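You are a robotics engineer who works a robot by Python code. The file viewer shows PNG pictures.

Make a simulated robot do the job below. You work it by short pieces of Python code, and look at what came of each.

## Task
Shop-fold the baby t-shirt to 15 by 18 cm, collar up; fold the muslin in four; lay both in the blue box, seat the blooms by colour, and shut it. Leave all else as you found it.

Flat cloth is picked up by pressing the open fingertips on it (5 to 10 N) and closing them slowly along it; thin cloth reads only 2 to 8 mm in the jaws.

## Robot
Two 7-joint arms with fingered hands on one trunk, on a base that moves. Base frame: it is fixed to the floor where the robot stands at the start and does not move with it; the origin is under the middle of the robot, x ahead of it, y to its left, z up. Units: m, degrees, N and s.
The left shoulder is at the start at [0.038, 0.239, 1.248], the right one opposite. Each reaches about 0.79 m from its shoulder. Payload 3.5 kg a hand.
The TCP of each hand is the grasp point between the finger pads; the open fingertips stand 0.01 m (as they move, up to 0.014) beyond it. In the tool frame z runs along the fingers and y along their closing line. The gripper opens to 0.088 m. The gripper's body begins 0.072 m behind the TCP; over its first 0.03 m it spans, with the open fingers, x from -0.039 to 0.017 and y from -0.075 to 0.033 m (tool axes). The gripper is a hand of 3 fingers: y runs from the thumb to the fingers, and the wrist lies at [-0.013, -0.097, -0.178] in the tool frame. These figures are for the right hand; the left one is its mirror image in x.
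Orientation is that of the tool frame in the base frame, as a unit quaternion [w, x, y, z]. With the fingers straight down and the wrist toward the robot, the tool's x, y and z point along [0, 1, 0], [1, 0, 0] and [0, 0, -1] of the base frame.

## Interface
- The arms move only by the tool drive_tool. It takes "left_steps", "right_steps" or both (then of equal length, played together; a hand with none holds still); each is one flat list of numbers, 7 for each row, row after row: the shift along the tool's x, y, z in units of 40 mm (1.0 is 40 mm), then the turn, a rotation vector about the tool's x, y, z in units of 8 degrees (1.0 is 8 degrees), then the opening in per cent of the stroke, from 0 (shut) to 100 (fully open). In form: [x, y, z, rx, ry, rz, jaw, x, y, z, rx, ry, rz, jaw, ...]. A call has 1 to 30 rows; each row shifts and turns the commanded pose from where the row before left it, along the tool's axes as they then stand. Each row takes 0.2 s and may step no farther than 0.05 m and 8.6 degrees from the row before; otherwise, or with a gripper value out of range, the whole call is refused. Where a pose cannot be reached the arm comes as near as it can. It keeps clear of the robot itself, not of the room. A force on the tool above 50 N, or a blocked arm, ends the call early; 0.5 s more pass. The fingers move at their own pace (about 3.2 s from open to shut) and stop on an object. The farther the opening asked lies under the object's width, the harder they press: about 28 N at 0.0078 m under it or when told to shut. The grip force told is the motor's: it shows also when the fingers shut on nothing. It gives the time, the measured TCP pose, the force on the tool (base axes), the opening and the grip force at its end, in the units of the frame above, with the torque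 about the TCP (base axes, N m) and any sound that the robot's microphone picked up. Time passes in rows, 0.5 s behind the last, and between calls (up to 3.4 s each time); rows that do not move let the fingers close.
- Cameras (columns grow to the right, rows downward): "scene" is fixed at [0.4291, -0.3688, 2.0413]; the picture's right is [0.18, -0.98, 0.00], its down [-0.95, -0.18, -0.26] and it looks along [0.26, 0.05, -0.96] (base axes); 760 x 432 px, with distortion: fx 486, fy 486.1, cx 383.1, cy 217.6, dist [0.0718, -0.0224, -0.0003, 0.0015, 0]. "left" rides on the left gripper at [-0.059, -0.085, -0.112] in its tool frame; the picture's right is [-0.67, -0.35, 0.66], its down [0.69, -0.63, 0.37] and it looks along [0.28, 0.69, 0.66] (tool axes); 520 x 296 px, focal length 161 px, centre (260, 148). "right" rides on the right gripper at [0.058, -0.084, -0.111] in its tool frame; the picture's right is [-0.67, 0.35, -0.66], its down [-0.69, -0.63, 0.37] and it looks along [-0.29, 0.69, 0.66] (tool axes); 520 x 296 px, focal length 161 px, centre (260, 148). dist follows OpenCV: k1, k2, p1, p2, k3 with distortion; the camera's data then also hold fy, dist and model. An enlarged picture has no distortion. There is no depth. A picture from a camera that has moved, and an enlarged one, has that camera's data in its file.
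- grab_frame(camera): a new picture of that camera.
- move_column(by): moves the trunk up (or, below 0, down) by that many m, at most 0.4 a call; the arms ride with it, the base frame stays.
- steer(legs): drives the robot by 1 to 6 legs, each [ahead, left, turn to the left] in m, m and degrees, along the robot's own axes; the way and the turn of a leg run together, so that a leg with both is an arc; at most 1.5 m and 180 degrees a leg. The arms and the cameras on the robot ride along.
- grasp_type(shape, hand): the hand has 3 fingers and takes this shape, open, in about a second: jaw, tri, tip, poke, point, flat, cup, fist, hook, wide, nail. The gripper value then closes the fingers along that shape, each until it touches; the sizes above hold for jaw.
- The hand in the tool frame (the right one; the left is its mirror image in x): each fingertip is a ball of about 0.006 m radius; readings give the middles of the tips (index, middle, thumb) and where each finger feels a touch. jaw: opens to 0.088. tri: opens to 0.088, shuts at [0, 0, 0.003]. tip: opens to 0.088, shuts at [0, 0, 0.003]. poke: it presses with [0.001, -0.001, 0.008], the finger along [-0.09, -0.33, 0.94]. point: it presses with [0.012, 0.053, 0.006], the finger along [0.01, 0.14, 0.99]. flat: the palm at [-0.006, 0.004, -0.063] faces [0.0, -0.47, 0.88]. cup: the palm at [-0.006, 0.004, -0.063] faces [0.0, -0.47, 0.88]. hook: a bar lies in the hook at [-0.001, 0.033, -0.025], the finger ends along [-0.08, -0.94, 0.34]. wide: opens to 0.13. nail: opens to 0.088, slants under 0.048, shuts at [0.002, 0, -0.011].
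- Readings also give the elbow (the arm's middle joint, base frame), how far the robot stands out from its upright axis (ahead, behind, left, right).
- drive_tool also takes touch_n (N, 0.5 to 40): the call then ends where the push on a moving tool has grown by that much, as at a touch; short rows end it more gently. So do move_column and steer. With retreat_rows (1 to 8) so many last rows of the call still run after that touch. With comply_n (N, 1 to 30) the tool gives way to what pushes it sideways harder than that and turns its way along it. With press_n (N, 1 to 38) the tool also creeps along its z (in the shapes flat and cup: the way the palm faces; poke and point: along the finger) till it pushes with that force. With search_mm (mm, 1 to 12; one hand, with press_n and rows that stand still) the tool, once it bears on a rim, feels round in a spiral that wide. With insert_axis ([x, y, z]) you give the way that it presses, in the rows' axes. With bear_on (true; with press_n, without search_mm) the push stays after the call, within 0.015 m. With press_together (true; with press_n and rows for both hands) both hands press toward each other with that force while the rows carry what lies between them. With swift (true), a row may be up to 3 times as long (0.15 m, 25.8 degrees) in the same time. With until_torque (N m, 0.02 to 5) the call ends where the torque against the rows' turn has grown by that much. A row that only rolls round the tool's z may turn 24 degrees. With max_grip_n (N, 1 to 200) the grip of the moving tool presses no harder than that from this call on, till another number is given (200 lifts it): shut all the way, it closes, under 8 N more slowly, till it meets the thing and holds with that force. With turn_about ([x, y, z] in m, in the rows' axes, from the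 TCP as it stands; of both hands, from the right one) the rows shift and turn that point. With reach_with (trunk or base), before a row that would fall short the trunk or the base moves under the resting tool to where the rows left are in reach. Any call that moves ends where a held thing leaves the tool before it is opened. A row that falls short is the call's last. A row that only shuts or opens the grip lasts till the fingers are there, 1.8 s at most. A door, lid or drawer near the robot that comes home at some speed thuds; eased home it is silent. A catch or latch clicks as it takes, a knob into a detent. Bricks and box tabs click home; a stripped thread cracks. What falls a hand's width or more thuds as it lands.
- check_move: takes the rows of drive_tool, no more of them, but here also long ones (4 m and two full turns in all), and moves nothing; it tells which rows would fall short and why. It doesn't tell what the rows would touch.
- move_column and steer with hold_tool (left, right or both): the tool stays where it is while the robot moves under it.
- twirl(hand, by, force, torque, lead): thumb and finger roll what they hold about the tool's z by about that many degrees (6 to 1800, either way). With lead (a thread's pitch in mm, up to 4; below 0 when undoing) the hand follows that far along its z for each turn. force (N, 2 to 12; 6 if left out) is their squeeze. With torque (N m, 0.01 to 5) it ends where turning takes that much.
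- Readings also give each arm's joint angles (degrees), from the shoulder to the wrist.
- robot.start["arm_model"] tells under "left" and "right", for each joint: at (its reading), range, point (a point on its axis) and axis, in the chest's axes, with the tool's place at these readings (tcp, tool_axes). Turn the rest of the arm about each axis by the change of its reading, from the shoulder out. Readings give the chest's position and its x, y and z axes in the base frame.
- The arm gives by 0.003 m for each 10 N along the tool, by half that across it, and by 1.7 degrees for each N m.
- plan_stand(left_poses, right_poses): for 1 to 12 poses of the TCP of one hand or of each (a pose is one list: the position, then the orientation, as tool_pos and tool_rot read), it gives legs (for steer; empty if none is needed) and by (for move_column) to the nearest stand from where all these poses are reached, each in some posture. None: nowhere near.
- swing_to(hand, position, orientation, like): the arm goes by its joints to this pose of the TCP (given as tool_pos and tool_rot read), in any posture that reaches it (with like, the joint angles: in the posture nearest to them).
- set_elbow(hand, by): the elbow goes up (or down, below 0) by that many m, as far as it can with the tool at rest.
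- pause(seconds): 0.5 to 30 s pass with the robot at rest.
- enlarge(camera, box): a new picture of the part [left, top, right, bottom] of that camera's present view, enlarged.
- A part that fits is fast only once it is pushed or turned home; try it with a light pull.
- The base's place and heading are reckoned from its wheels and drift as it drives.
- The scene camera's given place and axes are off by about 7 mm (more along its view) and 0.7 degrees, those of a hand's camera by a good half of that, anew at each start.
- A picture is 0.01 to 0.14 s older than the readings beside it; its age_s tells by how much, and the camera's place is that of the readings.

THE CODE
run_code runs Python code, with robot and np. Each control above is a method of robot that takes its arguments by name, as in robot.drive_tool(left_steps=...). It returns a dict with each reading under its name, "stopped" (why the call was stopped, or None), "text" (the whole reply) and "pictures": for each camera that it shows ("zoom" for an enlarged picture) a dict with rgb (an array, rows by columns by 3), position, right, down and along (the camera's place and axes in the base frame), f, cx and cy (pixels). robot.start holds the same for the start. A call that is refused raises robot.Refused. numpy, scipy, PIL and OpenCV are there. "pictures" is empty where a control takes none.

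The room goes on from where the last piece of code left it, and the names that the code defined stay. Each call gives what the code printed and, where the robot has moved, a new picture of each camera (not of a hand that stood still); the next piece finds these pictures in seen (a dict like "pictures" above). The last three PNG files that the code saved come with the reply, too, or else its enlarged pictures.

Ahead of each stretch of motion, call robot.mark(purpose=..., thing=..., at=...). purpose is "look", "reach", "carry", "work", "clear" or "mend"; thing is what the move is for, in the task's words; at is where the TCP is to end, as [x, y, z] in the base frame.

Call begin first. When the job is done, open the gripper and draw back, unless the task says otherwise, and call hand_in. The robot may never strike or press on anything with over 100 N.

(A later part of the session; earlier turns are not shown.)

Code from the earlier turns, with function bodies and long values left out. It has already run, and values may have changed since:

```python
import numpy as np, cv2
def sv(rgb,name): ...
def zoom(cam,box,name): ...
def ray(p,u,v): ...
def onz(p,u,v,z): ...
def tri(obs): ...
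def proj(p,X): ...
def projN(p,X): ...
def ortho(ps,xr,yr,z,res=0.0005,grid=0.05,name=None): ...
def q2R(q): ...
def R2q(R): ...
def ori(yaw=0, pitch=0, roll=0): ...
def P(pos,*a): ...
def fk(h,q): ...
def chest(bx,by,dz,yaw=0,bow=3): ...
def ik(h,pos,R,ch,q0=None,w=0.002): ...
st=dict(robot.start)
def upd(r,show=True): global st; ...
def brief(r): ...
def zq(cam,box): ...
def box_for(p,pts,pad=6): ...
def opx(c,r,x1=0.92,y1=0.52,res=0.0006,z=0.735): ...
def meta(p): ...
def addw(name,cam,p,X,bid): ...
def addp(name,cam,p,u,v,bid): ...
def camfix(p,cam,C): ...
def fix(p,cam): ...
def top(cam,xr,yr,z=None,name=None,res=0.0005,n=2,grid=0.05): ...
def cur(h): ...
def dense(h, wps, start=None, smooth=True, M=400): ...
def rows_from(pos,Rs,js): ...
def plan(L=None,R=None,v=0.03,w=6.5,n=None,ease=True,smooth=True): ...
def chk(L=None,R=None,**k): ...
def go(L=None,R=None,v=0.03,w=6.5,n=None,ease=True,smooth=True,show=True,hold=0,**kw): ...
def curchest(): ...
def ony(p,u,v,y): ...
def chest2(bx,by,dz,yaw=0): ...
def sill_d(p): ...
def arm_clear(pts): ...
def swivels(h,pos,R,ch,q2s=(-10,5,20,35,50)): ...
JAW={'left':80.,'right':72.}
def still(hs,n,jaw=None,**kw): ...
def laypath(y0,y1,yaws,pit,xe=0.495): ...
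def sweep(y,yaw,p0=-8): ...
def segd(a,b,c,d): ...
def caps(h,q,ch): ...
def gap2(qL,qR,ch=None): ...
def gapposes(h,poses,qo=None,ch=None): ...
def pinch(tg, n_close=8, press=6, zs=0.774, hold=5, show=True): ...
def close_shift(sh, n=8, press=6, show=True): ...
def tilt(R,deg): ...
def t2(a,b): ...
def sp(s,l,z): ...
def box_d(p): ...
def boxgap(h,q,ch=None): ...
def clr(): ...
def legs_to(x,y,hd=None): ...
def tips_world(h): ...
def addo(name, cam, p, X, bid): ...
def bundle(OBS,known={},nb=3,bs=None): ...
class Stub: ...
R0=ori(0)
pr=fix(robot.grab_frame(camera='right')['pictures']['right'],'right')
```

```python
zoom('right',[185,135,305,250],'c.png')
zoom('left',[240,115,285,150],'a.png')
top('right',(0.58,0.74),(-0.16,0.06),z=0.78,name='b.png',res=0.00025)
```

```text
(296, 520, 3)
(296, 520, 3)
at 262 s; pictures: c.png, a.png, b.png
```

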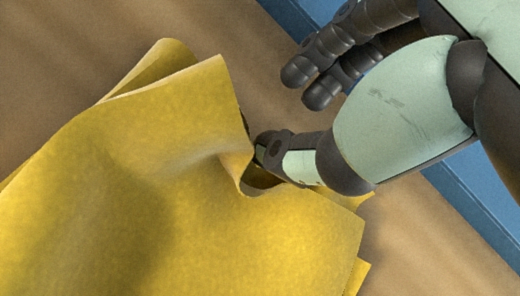

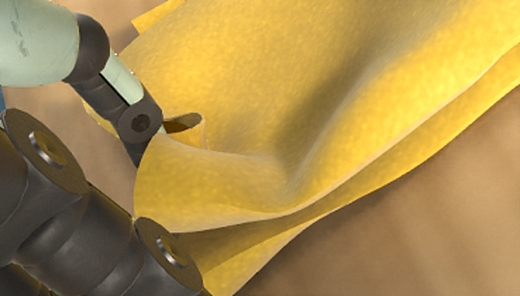

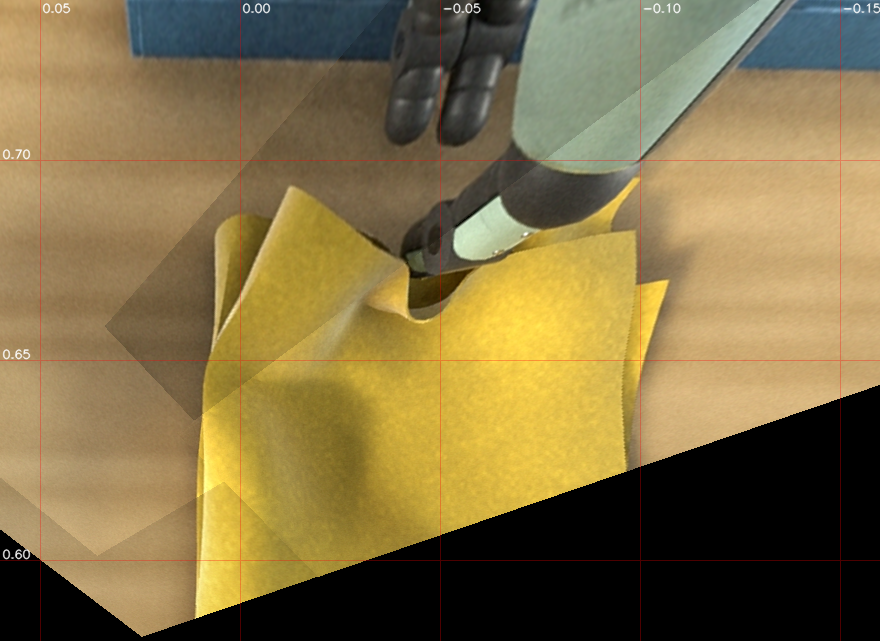

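```python
robot.mark(purpose='clear', thing='muslin', at=[0.70,-0.04,0.84])
r=go(R=[((0.706,-0.049,0.788),R0,24),((0.706,-0.047,0.812),R0,24),((0.695,-0.04,0.84),ori(10),28)],v=0.012)
zoom('left',[235,85,300,150],'a.png')
top('left',(0.50,0.74),(-0.16,0.06),z=0.78,name='b.png',res=0.0003)
top('right',(0.50,0.74),(-0.16,0.06),z=0.78,name='c.png',res=0.0003)
```

```text
t 264.0 stopped: None
  left [0.6184, 0.1689, 0.9004] F [0.5, 0.8, -1.0] gap 0.0387 grip 0.0 elb [0.366, 0.389, 1.022] q [43.6, 53.6, -23.0, 91.9, 121.6, -97.9, -21.8]
  right [0.6944, -0.0404, 0.8396] F [1.9, 0.2, -0.4] gap 0.0248 grip 0.0 elb [0.42, -0.295, 0.999] q [64.0, 13.7, -50.0, 73.4, 49.1, -86.1, 73.4]
   left_fingertips : [[-0.0063, 0.0255, 0.0024], [0.0099, 0.0253, 0.0027], [0.0, -0.0257, 0.0019]]
   right_fingertips : [[0.0049, 0.0181, 0.0031], [-0.0103, 0.0183, 0.0024], [-0.0004, -0.018, 0.0017]]
   right joints allow a turn about the tool's z of : [70.0, -80.0]
   trunk travel left (down, up) : [-0.229, 0.225]
   robot x, y, heading : [0.1016, -0.0454, -2.9]
   chest position : [0.1193, -0.0463, 1.1523]
   stops so far : 1
(296, 520, 3)
at 264 s; pictures: scene, right, a.png, b.png, c.png
```

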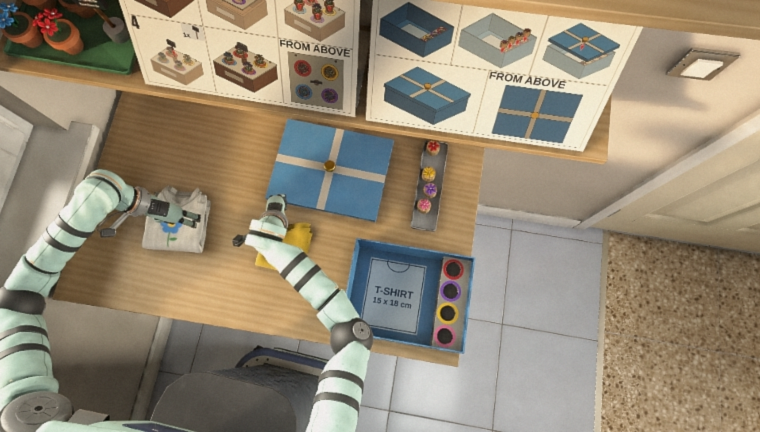

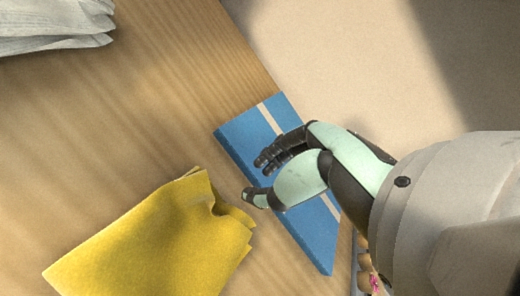

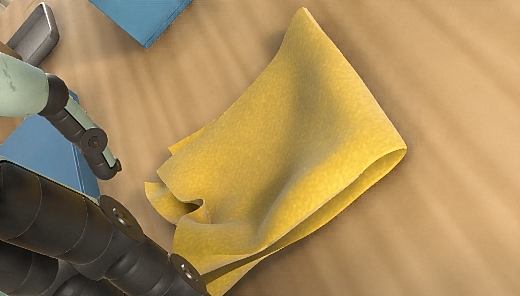

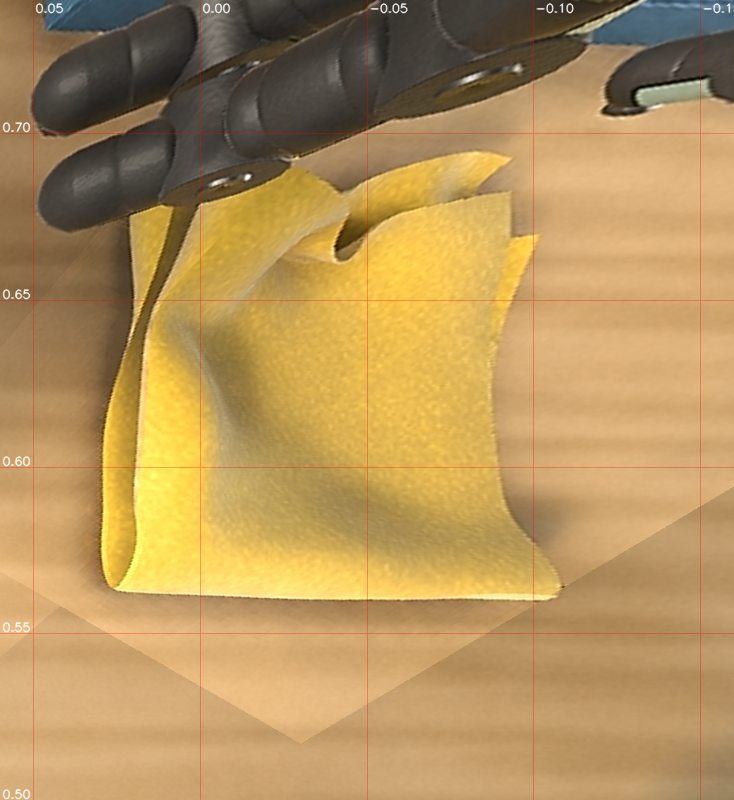

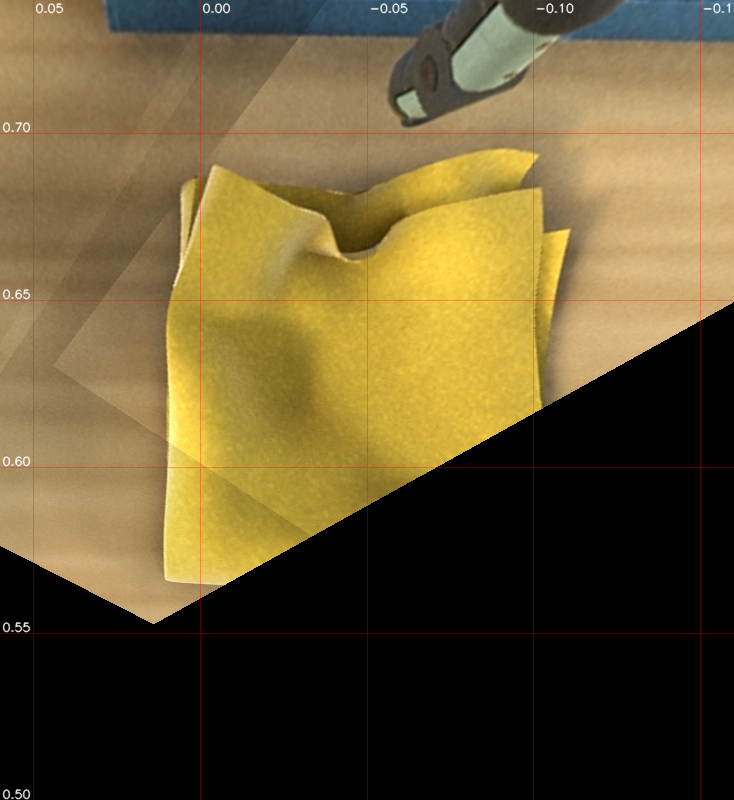

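```python
print(curchest()); print(chest2(0.1016,-0.0454,-0.092,-2.9))
def trial(bx,by,dz,hd,poses):
    ch=chest2(bx,by,dz,hd); out={}
    for h,(p,Rr) in poses.items():
        q=np.array(st[h+'_joint angles'])
        o=ik(h,np.array(p),Rr,ch,q); out[h]=o
        print('  ',h,np.round(o[0]),'err',np.round(o[1],4),np.round(o[2],3),'elbow',np.round(o[3][3],3) if len(o)>3 else '', 'clear',np.round(arm_clear(o[3]),3) if h=='left' else '')
    print('   gap',gap2(out['left'][0],out['right'][0],ch))
PL=((0.648,0.305,0.775),ori(-84,10)); PR=((0.660,0.185,0.775),ori(96,10))
for bx,by,dz,hd in [(0.16,0.04,-0.092,0),(0.16,0.08,-0.092,0),(0.17,0.04,-0.092,5),(0.15,0.1,-0.092,3),(0.17,0.0,-0.092,8)]:
    print(bx,by,dz,hd); trial(bx,by,dz,hd,{'left':PL,'right':PR})
top('scene',(0.38,0.72),(-0.60,-0.2),z=0.763,name='a.png',res=0.0004)
top('scene',(0.38,0.72),(-0.60,-0.2),z=0.86,name='b.png',res=0.0004)
```

```text
(array([ 0.1193, -0.0463,  1.1523]), array([[ 0.9892,  0.0495,  0.1383],
       [-0.0492,  0.9988, -0.0057],
       [-0.1384, -0.0012,  0.9904]]))
(array([ 0.1146, -0.0461,  1.1523]), array([[ 0.9881,  0.0506,  0.1451],
       [-0.0501,  0.9987, -0.0074],
       [-0.1453,  0.    ,  0.9894]]))
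0.16 0.04 -0.092 0
   left [ 32.  43. -17.  75. 120. -93. -51.] err 0.0 0.005 elbow [0.363 0.464 0.954] clear [0.06  0.146]
   right [ 60.  -6. -27.  42.  87. -77. -48.] err 0.0001 0.03 elbow [ 0.455 -0.105  0.976] clear 
   gap 0.052764987384025026
0.16 0.08 -0.092 0
   left [ 32.  41. -19.  79. 116. -89. -47.] err 0.0 0.004 elbow [0.367 0.493 0.947] clear [0.055 0.117]
   right [ 55.  -0. -28.  52.  89. -81. -44.] err 0.0001 0.024 elbow [ 0.449 -0.101  0.955] clear 
   gap 0.052748072004756015
0.17 0.04 -0.092 5
   left [ 37.  39. -21.  72. 119. -94. -51.] err 0.0 0.004 elbow [0.362 0.459 0.953] clear [0.06  0.151]
   right [ 53.   2. -31.  57.  87. -77. -39.] err 0.0001 0.023 elbow [ 0.471 -0.129  0.947] clear 
   gap 0.052745443618980765
0.15 0.1 -0.092 3
   left [ 39.  36. -23.  74. 114. -89. -47.] err 0.0 0.003 elbow [0.367 0.495 0.948] clear [0.055 0.115]
   right [ 52.   5. -26.  58.  91. -84. -42.] err 0.0001 0.022 elbow [ 0.447 -0.098  0.945] clear 
   gap 0.05274244020296854
0.17 0.0 -0.092 8
   left [  42.   38.  -21.   63.  122. -100.  -55.] err 0.0 0.007 elbow [0.362 0.422 0.964] clear [0.06  0.178]
   right [ 55.   1. -31.  54.  85. -73. -38.] err 0.0001 0.024 elbow [ 0.483 -0.141  0.955] clear 
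   gap 0.05274926088908014
at 264 s; pictures: a.png, b.png
```

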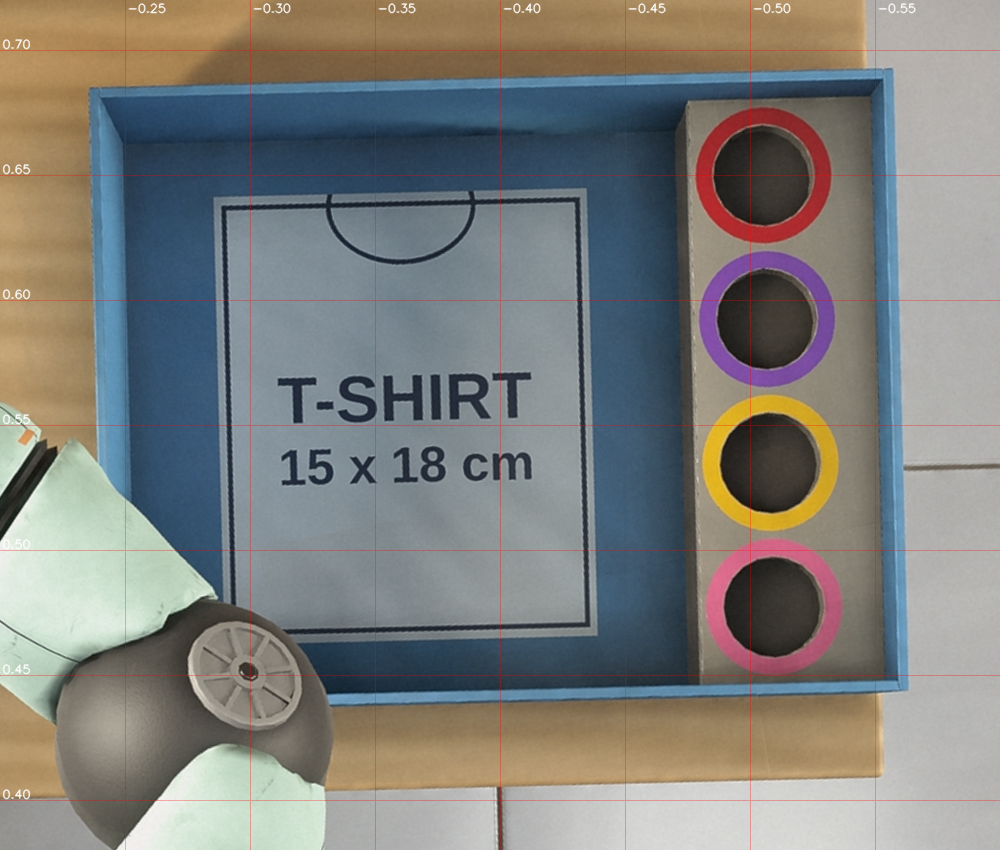

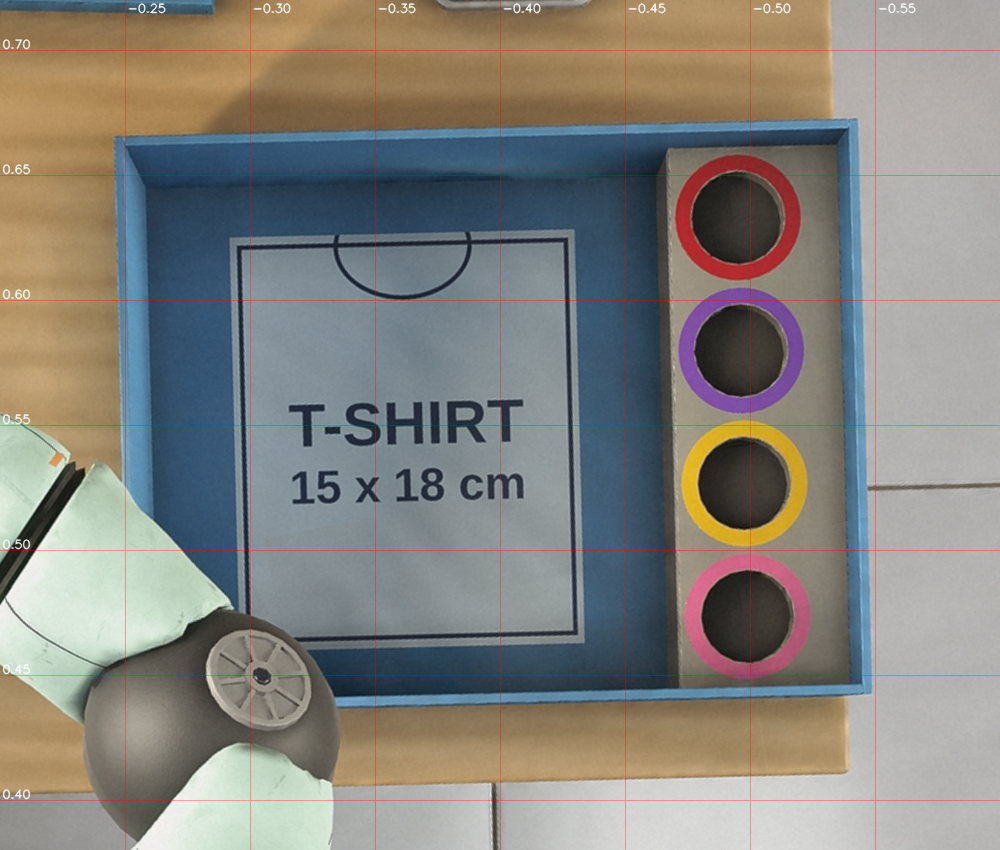

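```python
robot.mark(purpose='reach', thing='baby t-shirt', at=[0.66,0.18,0.78])
lg=legs_to(0.16,0.015,5); print(lg)
r=upd(robot.steer(legs=lg if isinstance(lg[0],(list,tuple)) else [lg]))
print(clr())
top('scene',(0.45,0.80),(-0.16,0.40),z=0.775,name='a.png')
```

```text
[[0.05954417523417183, 0.059366697000186895, 7.9]]
t 265.6 stopped: None
  left [0.6423, 0.2979, 0.9006] F [-1.6, 1.4, -1.3] gap 0.0389 grip 0.0 elb [0.362, 0.482, 1.022] q [43.5, 53.6, -23.0, 92.1, 121.5, -97.8, -21.6]
  right [0.7462, 0.101, 0.8397] F [0.8, 0.3, 0.1] gap 0.0248 grip 0.1 elb [0.509, -0.189, 0.998] q [63.9, 13.8, -49.9, 73.7, 49.1, -86.2, 73.5]
   left_fingertips : [[-0.0063, 0.0255, 0.0024], [0.0099, 0.0253, 0.0027], [0.0, -0.0257, 0.0019]]
   right_fingertips : [[0.0049, 0.0181, 0.0031], [-0.0103, 0.0183, 0.0024], [-0.0004, -0.018, 0.0017]]
   trunk travel left (down, up) : [-0.229, 0.225]
   robot x, y, heading : [0.1638, 0.0106, 4.9]
   chest position : [0.1776, 0.0173, 1.1523]
   stops so far : 1
  clearance sill/window [0.135 0.125] box R [0.098, 0.103, 0.285, 0.304, 0.34, 0.344] arms 0.106
None
at 266 s; pictures: scene, right, left, a.png
```

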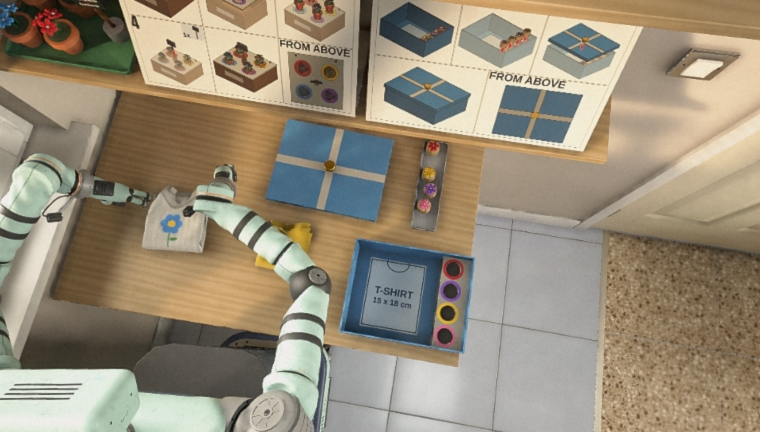

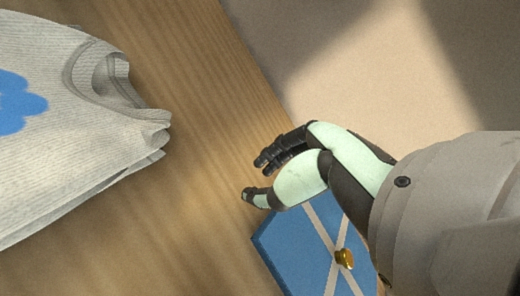

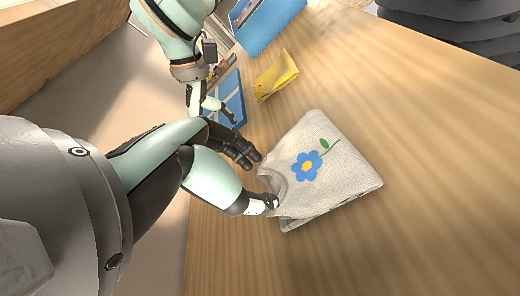

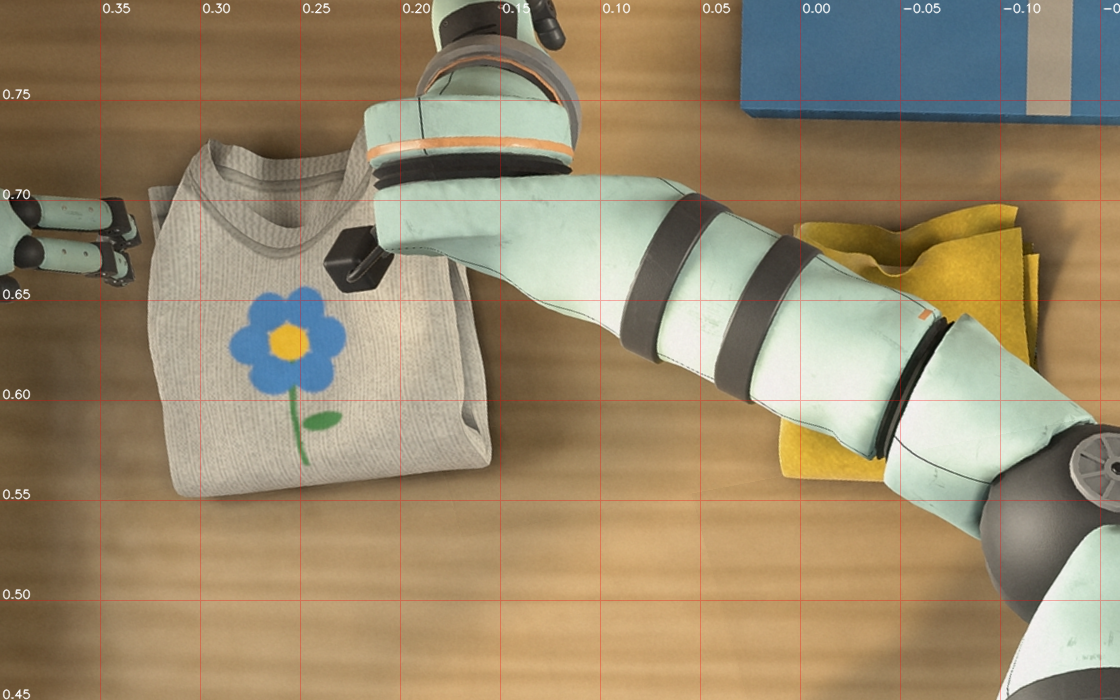

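```python
pr=fix(robot.grab_frame(camera='right')['pictures']['right'],'right'); pl=fix(robot.grab_frame(camera='left')['pictures']['left'],'left'); ps=fix(robot.grab_frame(camera='scene')['pictures']['scene'],'scene')
top('left',(0.52,0.78),(0.12,0.38),z=0.775,name='a.png',res=0.00035)
top('right',(0.52,0.82),(-0.02,0.30),z=0.765,name='b.png',res=0.0004)
zoom('right',[0,20,260,280],'c.png')
# flower centre: ray of scene cam vs ray of left cam
u=proj(ps,np.array([0.629,0.256,0.775])); print(u)
print(tri([(ps,u[0],u[1]),(pl,307.5,166.5)]))
```

```text
(296, 520, 3)
[171.4537 223.6205]
(array([0.6282, 0.2511, 0.7853]), [0.0009, 0.0009])
at 266 s; pictures: a.png, b.png, c.png
```

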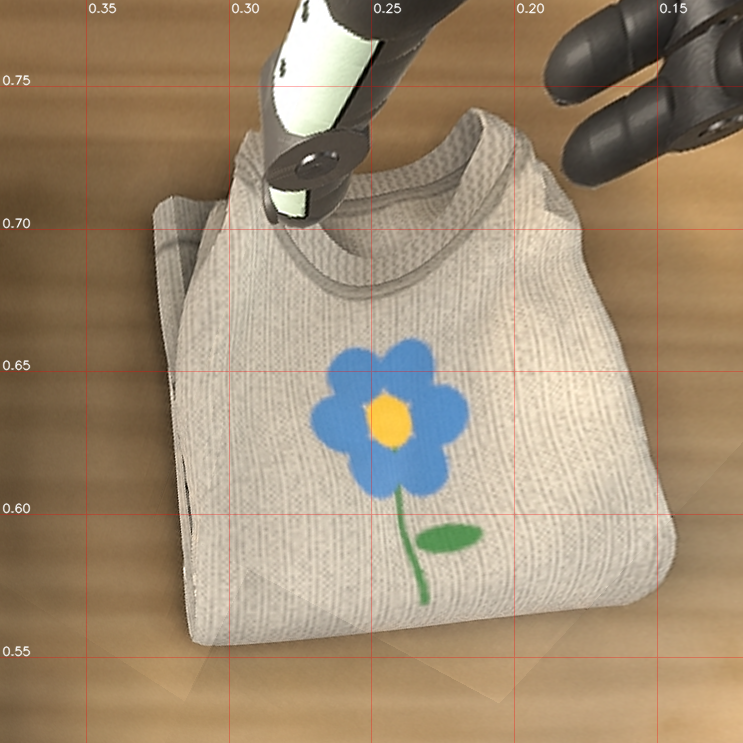

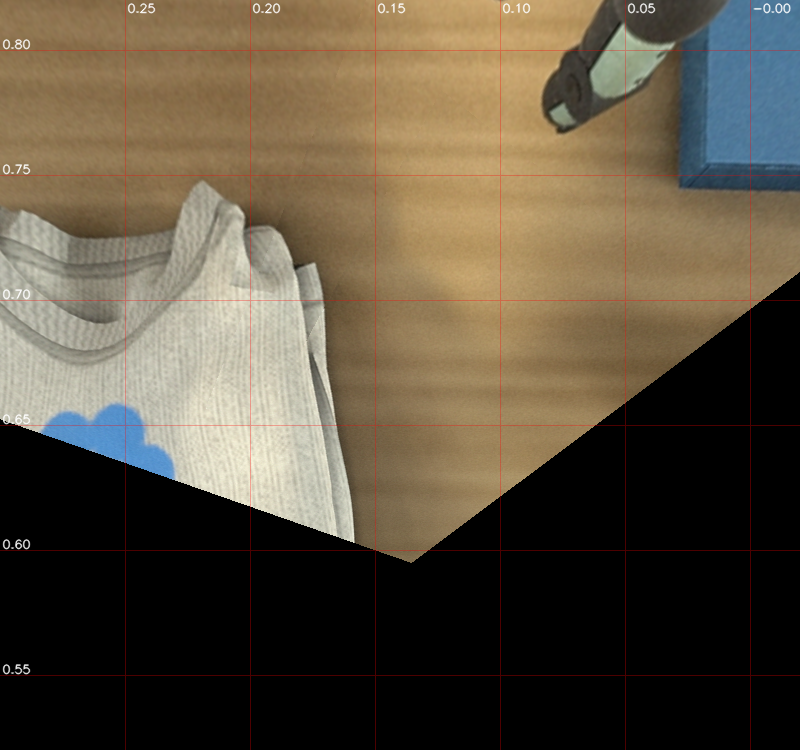

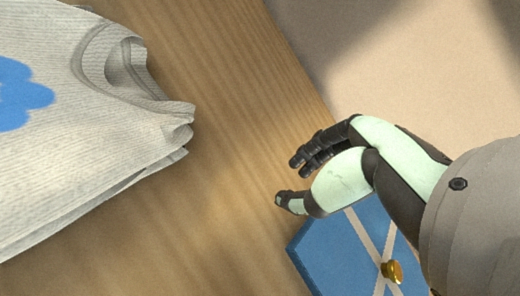

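```python
RS=ori(92,15)
R=[((0.70,0.135,0.845),ori(55,7),38),((0.657,0.172,0.825),ori(88,14),45),((0.655,0.180,0.800),RS,45)]
t=chk(None,R+[((0.655,0.180,0.775),RS,45),((0.655,0.196,0.778),RS,0),((0.63,0.12,0.785),ori(88,12),0)])['text']
if 'every row' in t:
    r=go(R=R,v=0.02)
    print(clr())
    zoom('right',[140,80,340,260],'c.png')
    top('scene',(0.52,0.78),(0.05,0.38),z=0.775,name='a.png',res=0.00035)
```

```text
22 rows; every row is in reach
right fingertips at the last pose, as now bent (base frame): [[0.625, 0.138, 0.786], [0.64, 0.137, 0.786], [0.629, 0.102, 0.779]]
t 269.1 stopped: None
  left [0.6422, 0.2978, 0.9004] F [-0.6, -0.3, -1.4] gap 0.0389 grip 0.0 elb [0.362, 0.482, 1.022] q [43.6, 53.6, -23.0, 91.9, 121.5, -97.9, -21.7]
  right [0.6551, 0.18, 0.7996] F [0.5, 0.1, 0.1] gap 0.0387 grip 0.1 elb [0.496, -0.188, 0.979] q [60.2, 12.1, -52.0, 62.6, 100.5, -56.1, -36.1]
   left_fingertips : [[-0.0063, 0.0255, 0.0024], [0.0099, 0.0253, 0.0027], [0.0, -0.0257, 0.0019]]
   right_fingertips : [[0.0045, 0.0249, 0.0031], [-0.0103, 0.0249, 0.0023], [0.0008, -0.0263, 0.0021]]
   right joints allow a turn about the tool's z of : [110.0, -40.0]
   trunk travel left (down, up) : [-0.229, 0.225]
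   robot x, y, heading : [0.1636, 0.0104, 4.9]
   chest position : [0.177, 0.0167, 1.1523]
   stops so far : 1
  clearance sill/window [0.136 0.126] box R [0.081, 0.086, 0.248, 0.335, 0.406, 0.295] arms 0.083
None
(296, 520, 3)
at 269 s; pictures: scene, right, c.png, a.png
```

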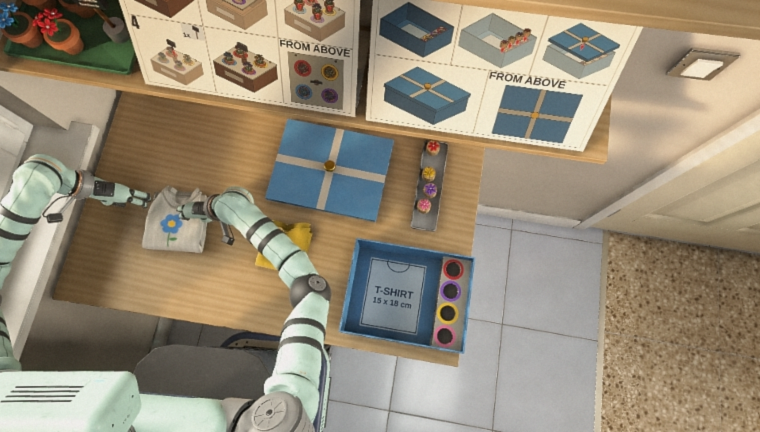

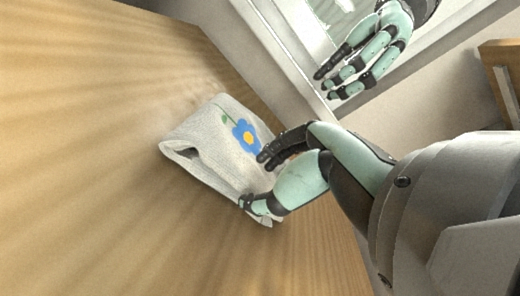

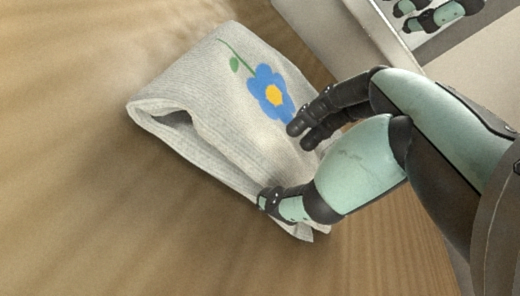

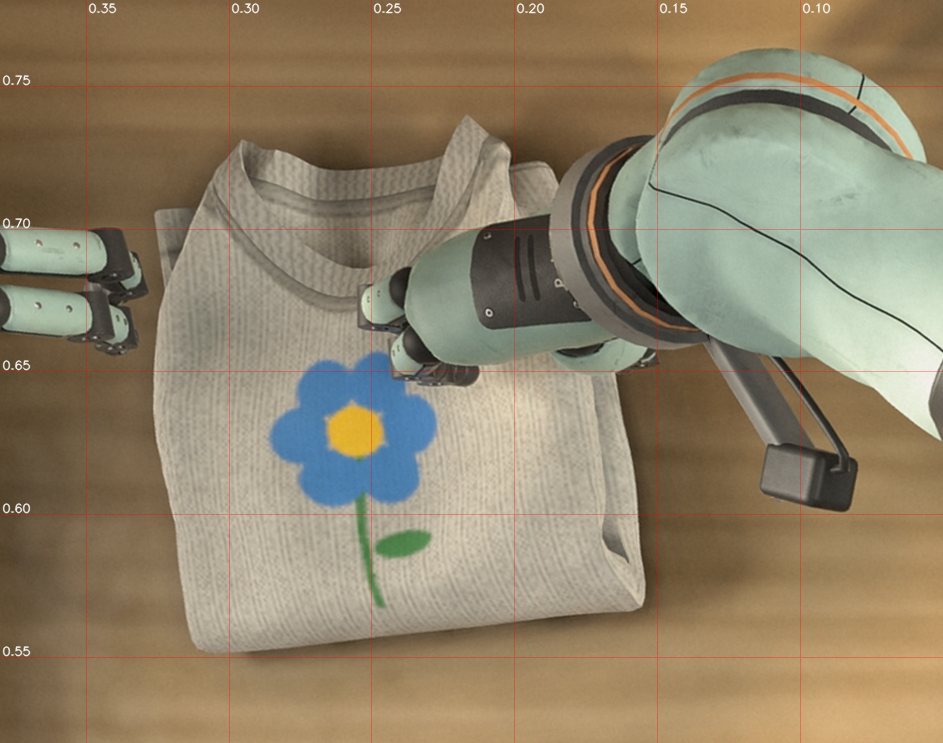

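```python
r=go(R=[((0.655,0.179,0.7785),RS,45)],v=0.008,show=False)
r=still(['right'],5,press_n=7,max_grip_n=20)
print({k:r[k] for k in r if 'touch' in k})
print(tips_world('right') if 'tips_world' in globals() else '')
zoom('right',[190,120,310,240],'c.png')
zoom('left',[250,100,370,200],'b.png')
```

```text
t 271.3 stopped: None
  left [0.6419, 0.2974, 0.9005] F [-1.2, 0.1, -1.6] gap 0.0389 grip 0.1 elb [0.362, 0.481, 1.022] q [43.6, 53.5, -23.0, 91.8, 121.6, -97.9, -21.8]
  right [0.6549, 0.1797, 0.7769] F [2.7, -1.6, 7.7] gap 0.0396 grip 0.0 elb [0.489, -0.179, 0.972] q [59.0, 9.9, -51.5, 57.9, 100.8, -55.1, -40.2]
   left_mean force : [-0.87, -0.14, -1.58]
   left_fingertips : [[-0.0063, 0.0255, 0.0024], [0.0099, 0.0253, 0.0027], [0.0, -0.0257, 0.0019]]
   right_mean force : [3.16, -0.33, 3.89]
   right_fingertips : [[0.0052, 0.0263, 0.003], [-0.0103, 0.0249, 0.0023], [0.0008, -0.0263, 0.0021]]
   right_touch : [None, None, [0.0032, -0.0289, 0.0106]]
   right joints allow a turn about the tool's z of : [100.0, -30.0]
   trunk travel left (down, up) : [-0.229, 0.225]
   robot x, y, heading : [0.1636, 0.0104, 4.9]
   chest position : [0.1762, 0.016, 1.1524]
   stops so far : 1
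{'right_touch': [None, None, [0.0032, -0.0289, 0.0106]]}
[array([0.649 , 0.2057, 0.7808]), array([0.6646, 0.2046, 0.781 ]), array([0.6547, 0.1548, 0.7681])]
(296, 520, 3)
(296, 520, 3)
at 271 s; pictures: scene, right, c.png, b.png
```

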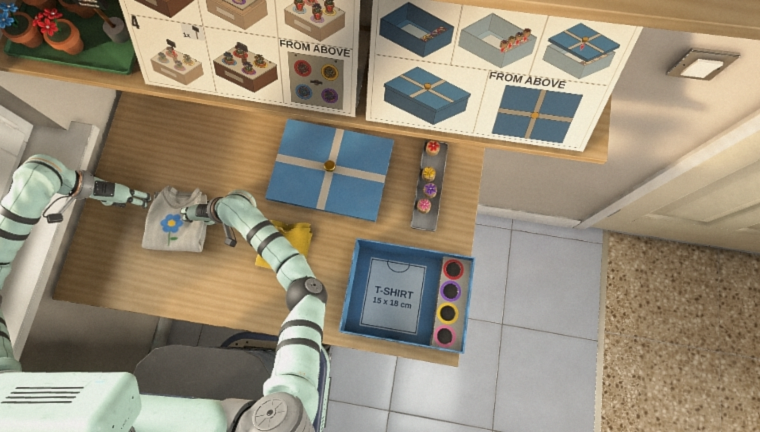

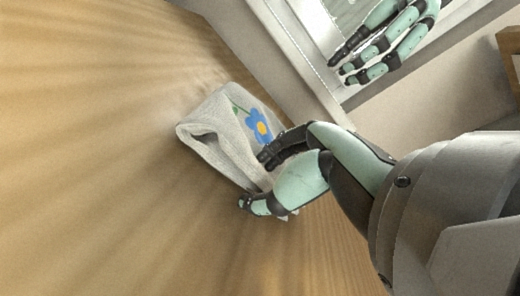

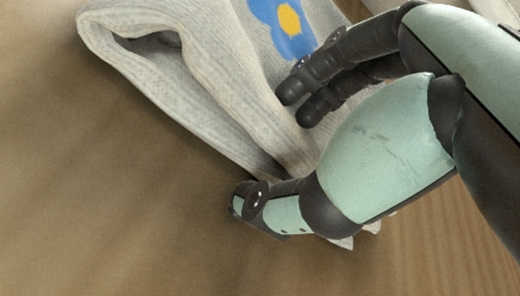

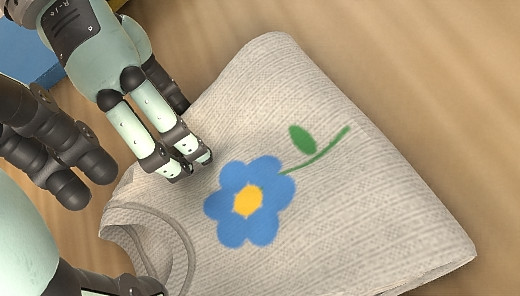

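```python
rows=[0,0,0,0.25,0,0,45]*3+[0,0,0,0,0,0,45]
r=upd(robot.drive_tool(right_steps=rows,press_n=8,turn_about=[0,-0.027,0.008]))
print({k:r[k] for k in r if 'touch' in k})
print(tips_world('right'))
zoom('right',[190,120,310,240],'c.png')
```

```text
t 272.6 stopped: None
  left [0.6419, 0.2975, 0.9006] F [-1.4, 0.0, -1.6] gap 0.0389 grip 0.0 elb [0.362, 0.482, 1.022] q [43.6, 53.5, -23.0, 91.8, 121.5, -97.9, -21.8]
  right [0.6548, 0.1812, 0.7747] F [1.0, 1.2, 4.0] gap 0.0391 grip 0.0 elb [0.497, -0.168, 0.985] q [62.3, 9.1, -54.9, 56.7, 97.4, -57.1, -33.2]
   left_fingertips : [[-0.0063, 0.0255, 0.0024], [0.0099, 0.0253, 0.0027], [0.0, -0.0257, 0.0019]]
   right_fingertips : [[0.0054, 0.0252, 0.0032], [-0.0093, 0.0251, 0.0029], [0.0007, -0.0264, 0.003]]
   right_touch : [None, None, [0.0029, -0.0312, 0.0097]]
   right joints allow a turn about the tool's z of : [100.0, -20.0]
   trunk travel left (down, up) : [-0.229, 0.225]
   robot x, y, heading : [0.1637, 0.0104, 4.9]
   chest position : [0.1763, 0.0164, 1.1523]
   stops so far : 1
{'right_touch': [None, None, [0.0029, -0.0312, 0.0097]]}
[array([0.6487, 0.2064, 0.7755]), array([0.6634, 0.2067, 0.7757]), array([0.6547, 0.1556, 0.7676])]
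(296, 520, 3)
at 273 s; pictures: scene, right, c.png
```

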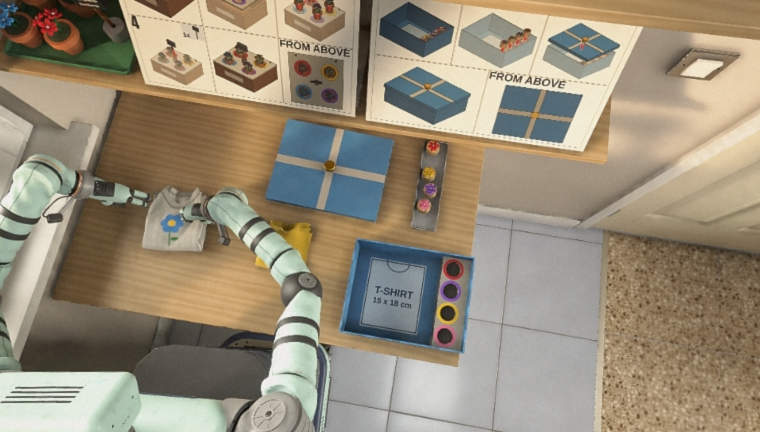

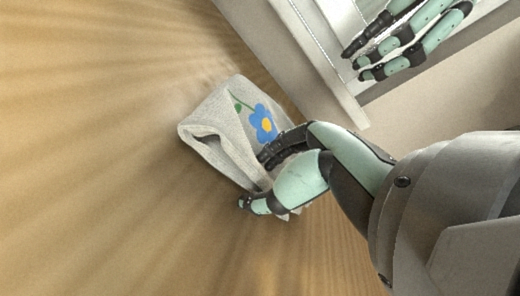

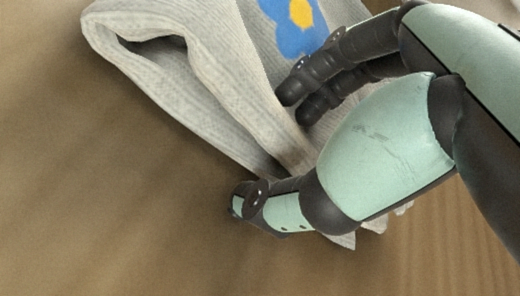

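```python
rows=[0,0,0,0.28,0,0,45]*2+[0,0,0,0,0,0,45]
r=upd(robot.drive_tool(right_steps=rows,press_n=8,turn_about=[0,-0.027,0.008]))
print({k:r[k] for k in r if 'touch' in k}, r['right_ft_torque'], r['right_tool_rot'])
print(tips_world('right'))
zoom('right',[190,120,310,240],'c.png')
```

```text
t 273.7 stopped: None
  left [0.6416, 0.2971, 0.9008] F [-1.4, 0.7, -1.0] gap 0.0389 grip 0.1 elb [0.362, 0.481, 1.022] q [43.6, 53.5, -23.0, 91.7, 121.6, -97.9, -21.9]
  right [0.6546, 0.1823, 0.7745] F [2.8, -0.9, 7.4] gap 0.0378 grip 0.2 elb [0.501, -0.158, 0.994] q [64.7, 7.9, -56.7, 54.9, 96.3, -59.1, -29.8]
   left_fingertips : [[-0.0063, 0.0255, 0.0024], [0.0099, 0.0253, 0.0027], [0.0, -0.0257, 0.0019]]
   right_fingertips : [[0.0052, 0.0251, 0.0037], [-0.0106, 0.0252, 0.0033], [-0.0001, -0.0265, 0.0021]]
   right joints allow a turn about the tool's z of : [110.0, -20.0]
   trunk travel left (down, up) : [-0.229, 0.225]
   robot x, y, heading : [0.1636, 0.0104, 4.9]
   chest position : [0.1757, 0.0156, 1.1524]
   stops so far : 1
{} [0.25, 0.32, 0.26] [-0.002, -0.016, 0.999, 0.045]
[array([0.6486, 0.2075, 0.7731]), array([0.6644, 0.208 , 0.7735]), array([0.6555, 0.1561, 0.77  ])]
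(296, 520, 3)
at 274 s; pictures: scene, right, c.png
```

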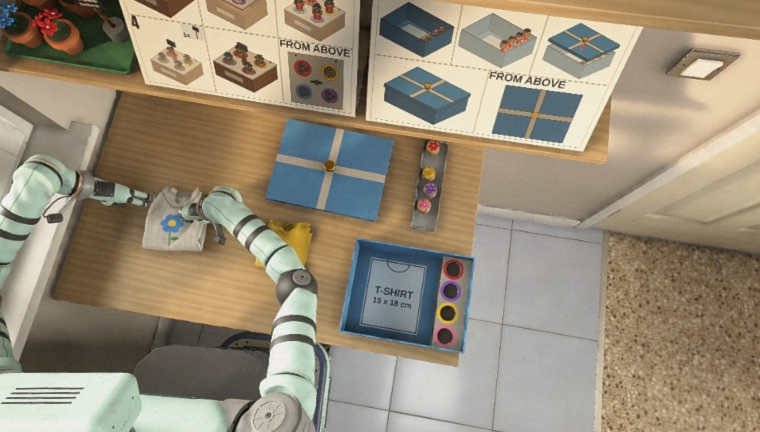

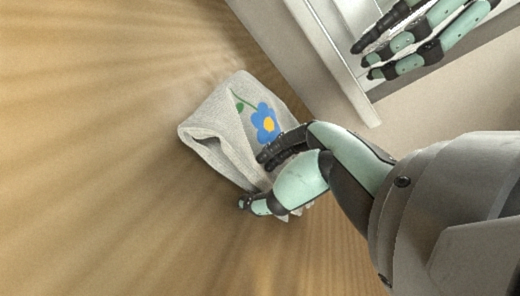

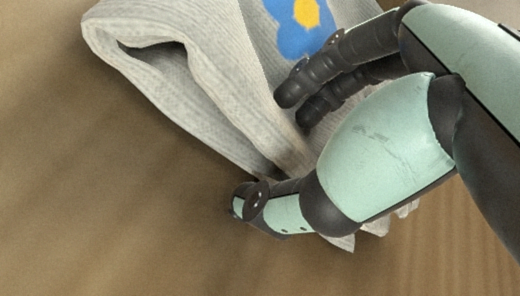

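```python
rx=[-2,-1.2,-1.2,-1.2,-1.2,-0.5,0,0,0]
rows=[]
for i,a in enumerate(rx):
    rows+=[0,0.016/9/0.04,0,a/8,0,0,45*(1-(i+1)/9)]
rows+=[0,0,0,0,0,0,0]
r=upd(robot.drive_tool(right_steps=rows,press_n=7,turn_about=[0,0.02,0.008],max_grip_n=20)); JAW['right']=0
print({k:r[k] for k in r if 'touch' in k}, r['right_tool_rot'])
print(tips_world('right'))
zoom('right',[170,110,310,240],'c.png')
zoom('left',[250,100,390,240],'b.png')
top('scene',(0.52,0.78),(0.05,0.38),z=0.775,name='a.png',res=0.00035)
```

```text
t 276.2 stopped: None
  left [0.6417, 0.2974, 0.9008] F [-0.6, 0.5, -0.3] gap 0.0389 grip 0.1 elb [0.362, 0.482, 1.022] q [43.6, 53.5, -23.0, 91.8, 121.6, -97.9, -21.8]
  right [0.6541, 0.1968, 0.7743] F [2.3, -0.5, 7.6] gap 0.0108 grip 20.7 elb [0.492, -0.155, 0.982] q [62.0, 6.2, -52.7, 52.9, 98.9, -55.7, -38.4]
   left_fingertips : [[-0.0063, 0.0255, 0.0024], [0.0099, 0.0253, 0.0027], [0.0, -0.0257, 0.0019]]
   right_fingertips : [[0.0034, 0.0104, 0.0031], [-0.0092, 0.0099, 0.0017], [0.001, -0.0053, -0.0001]]
   right joints allow a turn about the tool's z of : [100.0, -20.0]
   trunk travel left (down, up) : [-0.229, 0.225]
   robot x, y, heading : [0.1636, 0.0104, 4.9]
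   chest position : [0.176, 0.0161, 1.1523]
   stops so far : 1
{} [-0.003, -0.017, 0.995, 0.103]
[array([0.6503, 0.2075, 0.7734]), array([0.6629, 0.2071, 0.7746]), array([0.6533, 0.1916, 0.7733])]
(296, 520, 3)
(296, 520, 3)
at 277 s; pictures: scene, right, c.png, b.png, a.png
```

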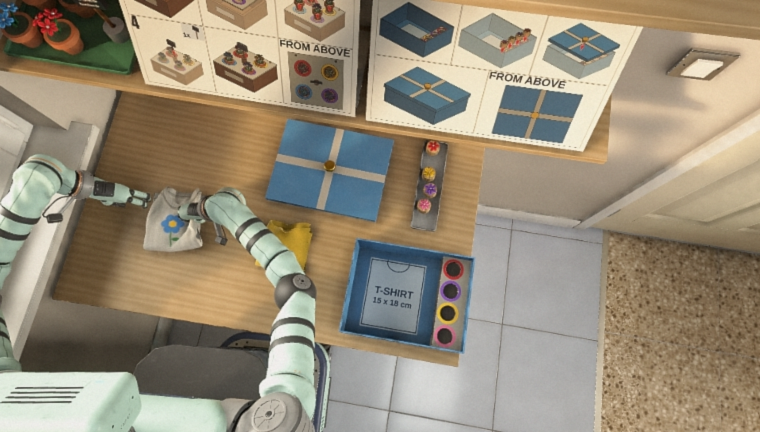

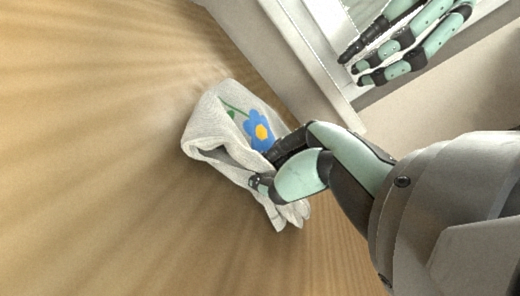

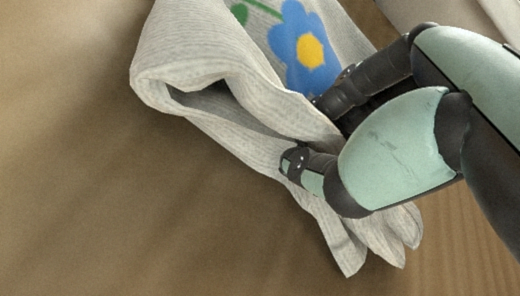

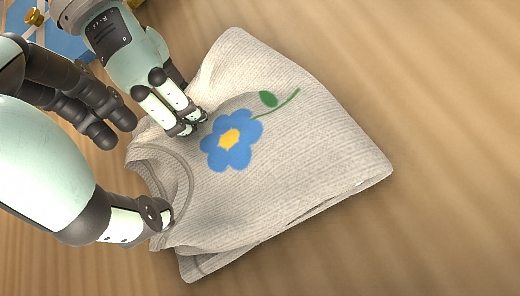

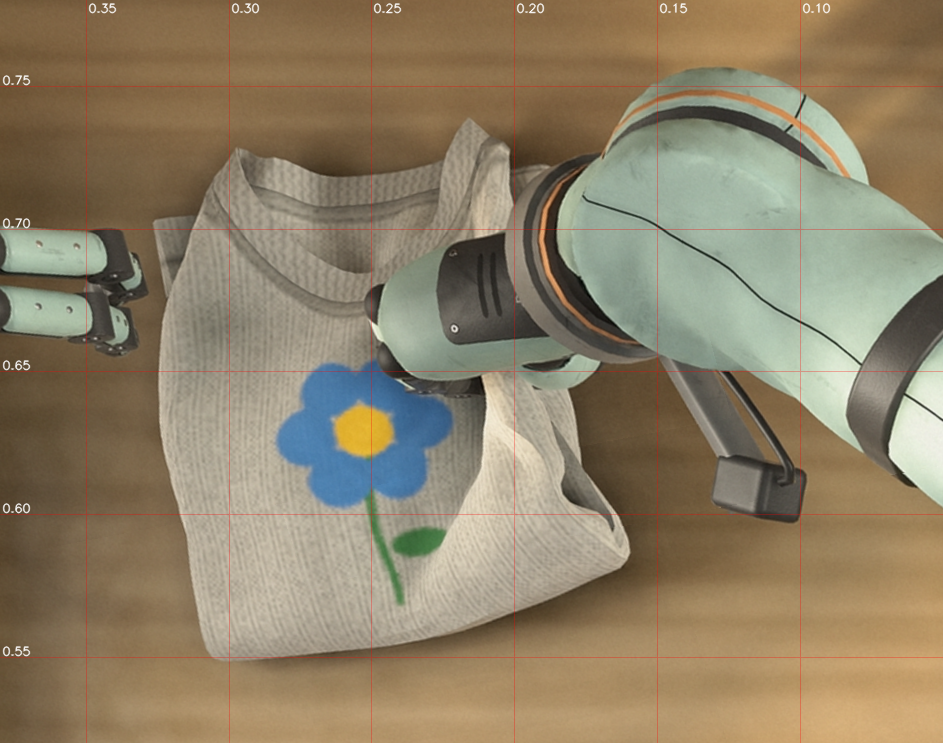

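```python
LS=ori(-82,6.5)
L=[((0.640,0.305,0.84),ori(-80,4),45),((0.640,0.305,0.80),LS,45),((0.640,0.305,0.778),LS,45)]
t=chk(L,None)['text']
ch=curchest(); q=np.array(st['left_joint angles'])
for p,Rr in [((0.64,0.305,0.775),LS),((0.64,0.29,0.775),ori(-82,12.5))]:
    o=ik('left',np.array(p),Rr,ch,q); print(np.round(o[0]),np.round(o[3][3],3),np.round(arm_clear(o[3]),3),gap2(o[0],np.array(st['right_joint angles']),ch))
if 'every row' in t:
    robot.mark(purpose='reach', thing='baby t-shirt', at=[0.640,0.305,0.775])
    r=go(L=L,v=0.016,touch_n=None) if False else go(L=L,v=0.016,show=False)
    print(clr())
    r=still(['left'],5,press_n=7,max_grip_n=20)
    print({k:r[k] for k in r if 'touch' in k}); print(tips_world('left'))
    zoom('left',[200,110,340,240],'b.png')
```

```text
5 rows; every row is in reach
left fingertips at the last pose, as now bent (base frame): [[0.638, 0.28, 0.778], [0.654, 0.281, 0.778], [0.637, 0.331, 0.773]]
[ 36.  42. -21.  73. 118. -94. -49.] [0.351 0.445 0.96 ] [0.072 0.165] 0.03882121644888304
[ 35.  39. -18.  71. 121. -94. -52.] [0.348 0.437 0.95 ] [0.062 0.173] 0.027550692438338027
  clearance sill/window [0.074 0.163] box R [0.101, 0.106, 0.267, 0.356, 0.424, 0.315] arms 0.04
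None
t 280.7 stopped: None
  left [0.6408, 0.3049, 0.7734] F [-0.1, 0.5, 3.3] gap 0.0396 grip 0.0 elb [0.349, 0.443, 0.961] q [35.9, 41.7, -20.7, 72.8, 118.1, -93.9, -49.6]
  right [0.6541, 0.1971, 0.7742] F [1.6, -0.2, 7.7] gap 0.0097 grip 19.9 elb [0.491, -0.154, 0.982] q [62.0, 6.1, -52.6, 52.5, 99.0, -55.7, -38.6]
   left_mean force : [-0.38, 0.48, 2.59]
   left_fingertips : [[-0.0048, 0.0252, 0.0033], [0.0086, 0.0261, 0.0035], [0.0, -0.0257, 0.0019]]
   right_mean force : [1.55, -0.27, 7.66]
   right_fingertips : [[0.0012, 0.01, 0.0027], [-0.0096, 0.0092, 0.0017], [-0.0004, -0.0051, 0.0]]
   left joints allow a turn about the tool's z of : [180.0, -200.0]
   trunk travel left (down, up) : [-0.229, 0.225]
   robot x, y, heading : [0.1636, 0.0104, 4.9]
   chest position : [0.1755, 0.016, 1.1524]
   stops so far : 1
{}
[array([0.6396, 0.2791, 0.7732]), array([0.653 , 0.2801, 0.773 ]), array([0.6372, 0.3299, 0.7684])]
(296, 520, 3)
at 281 s; pictures: scene, left, b.png
```

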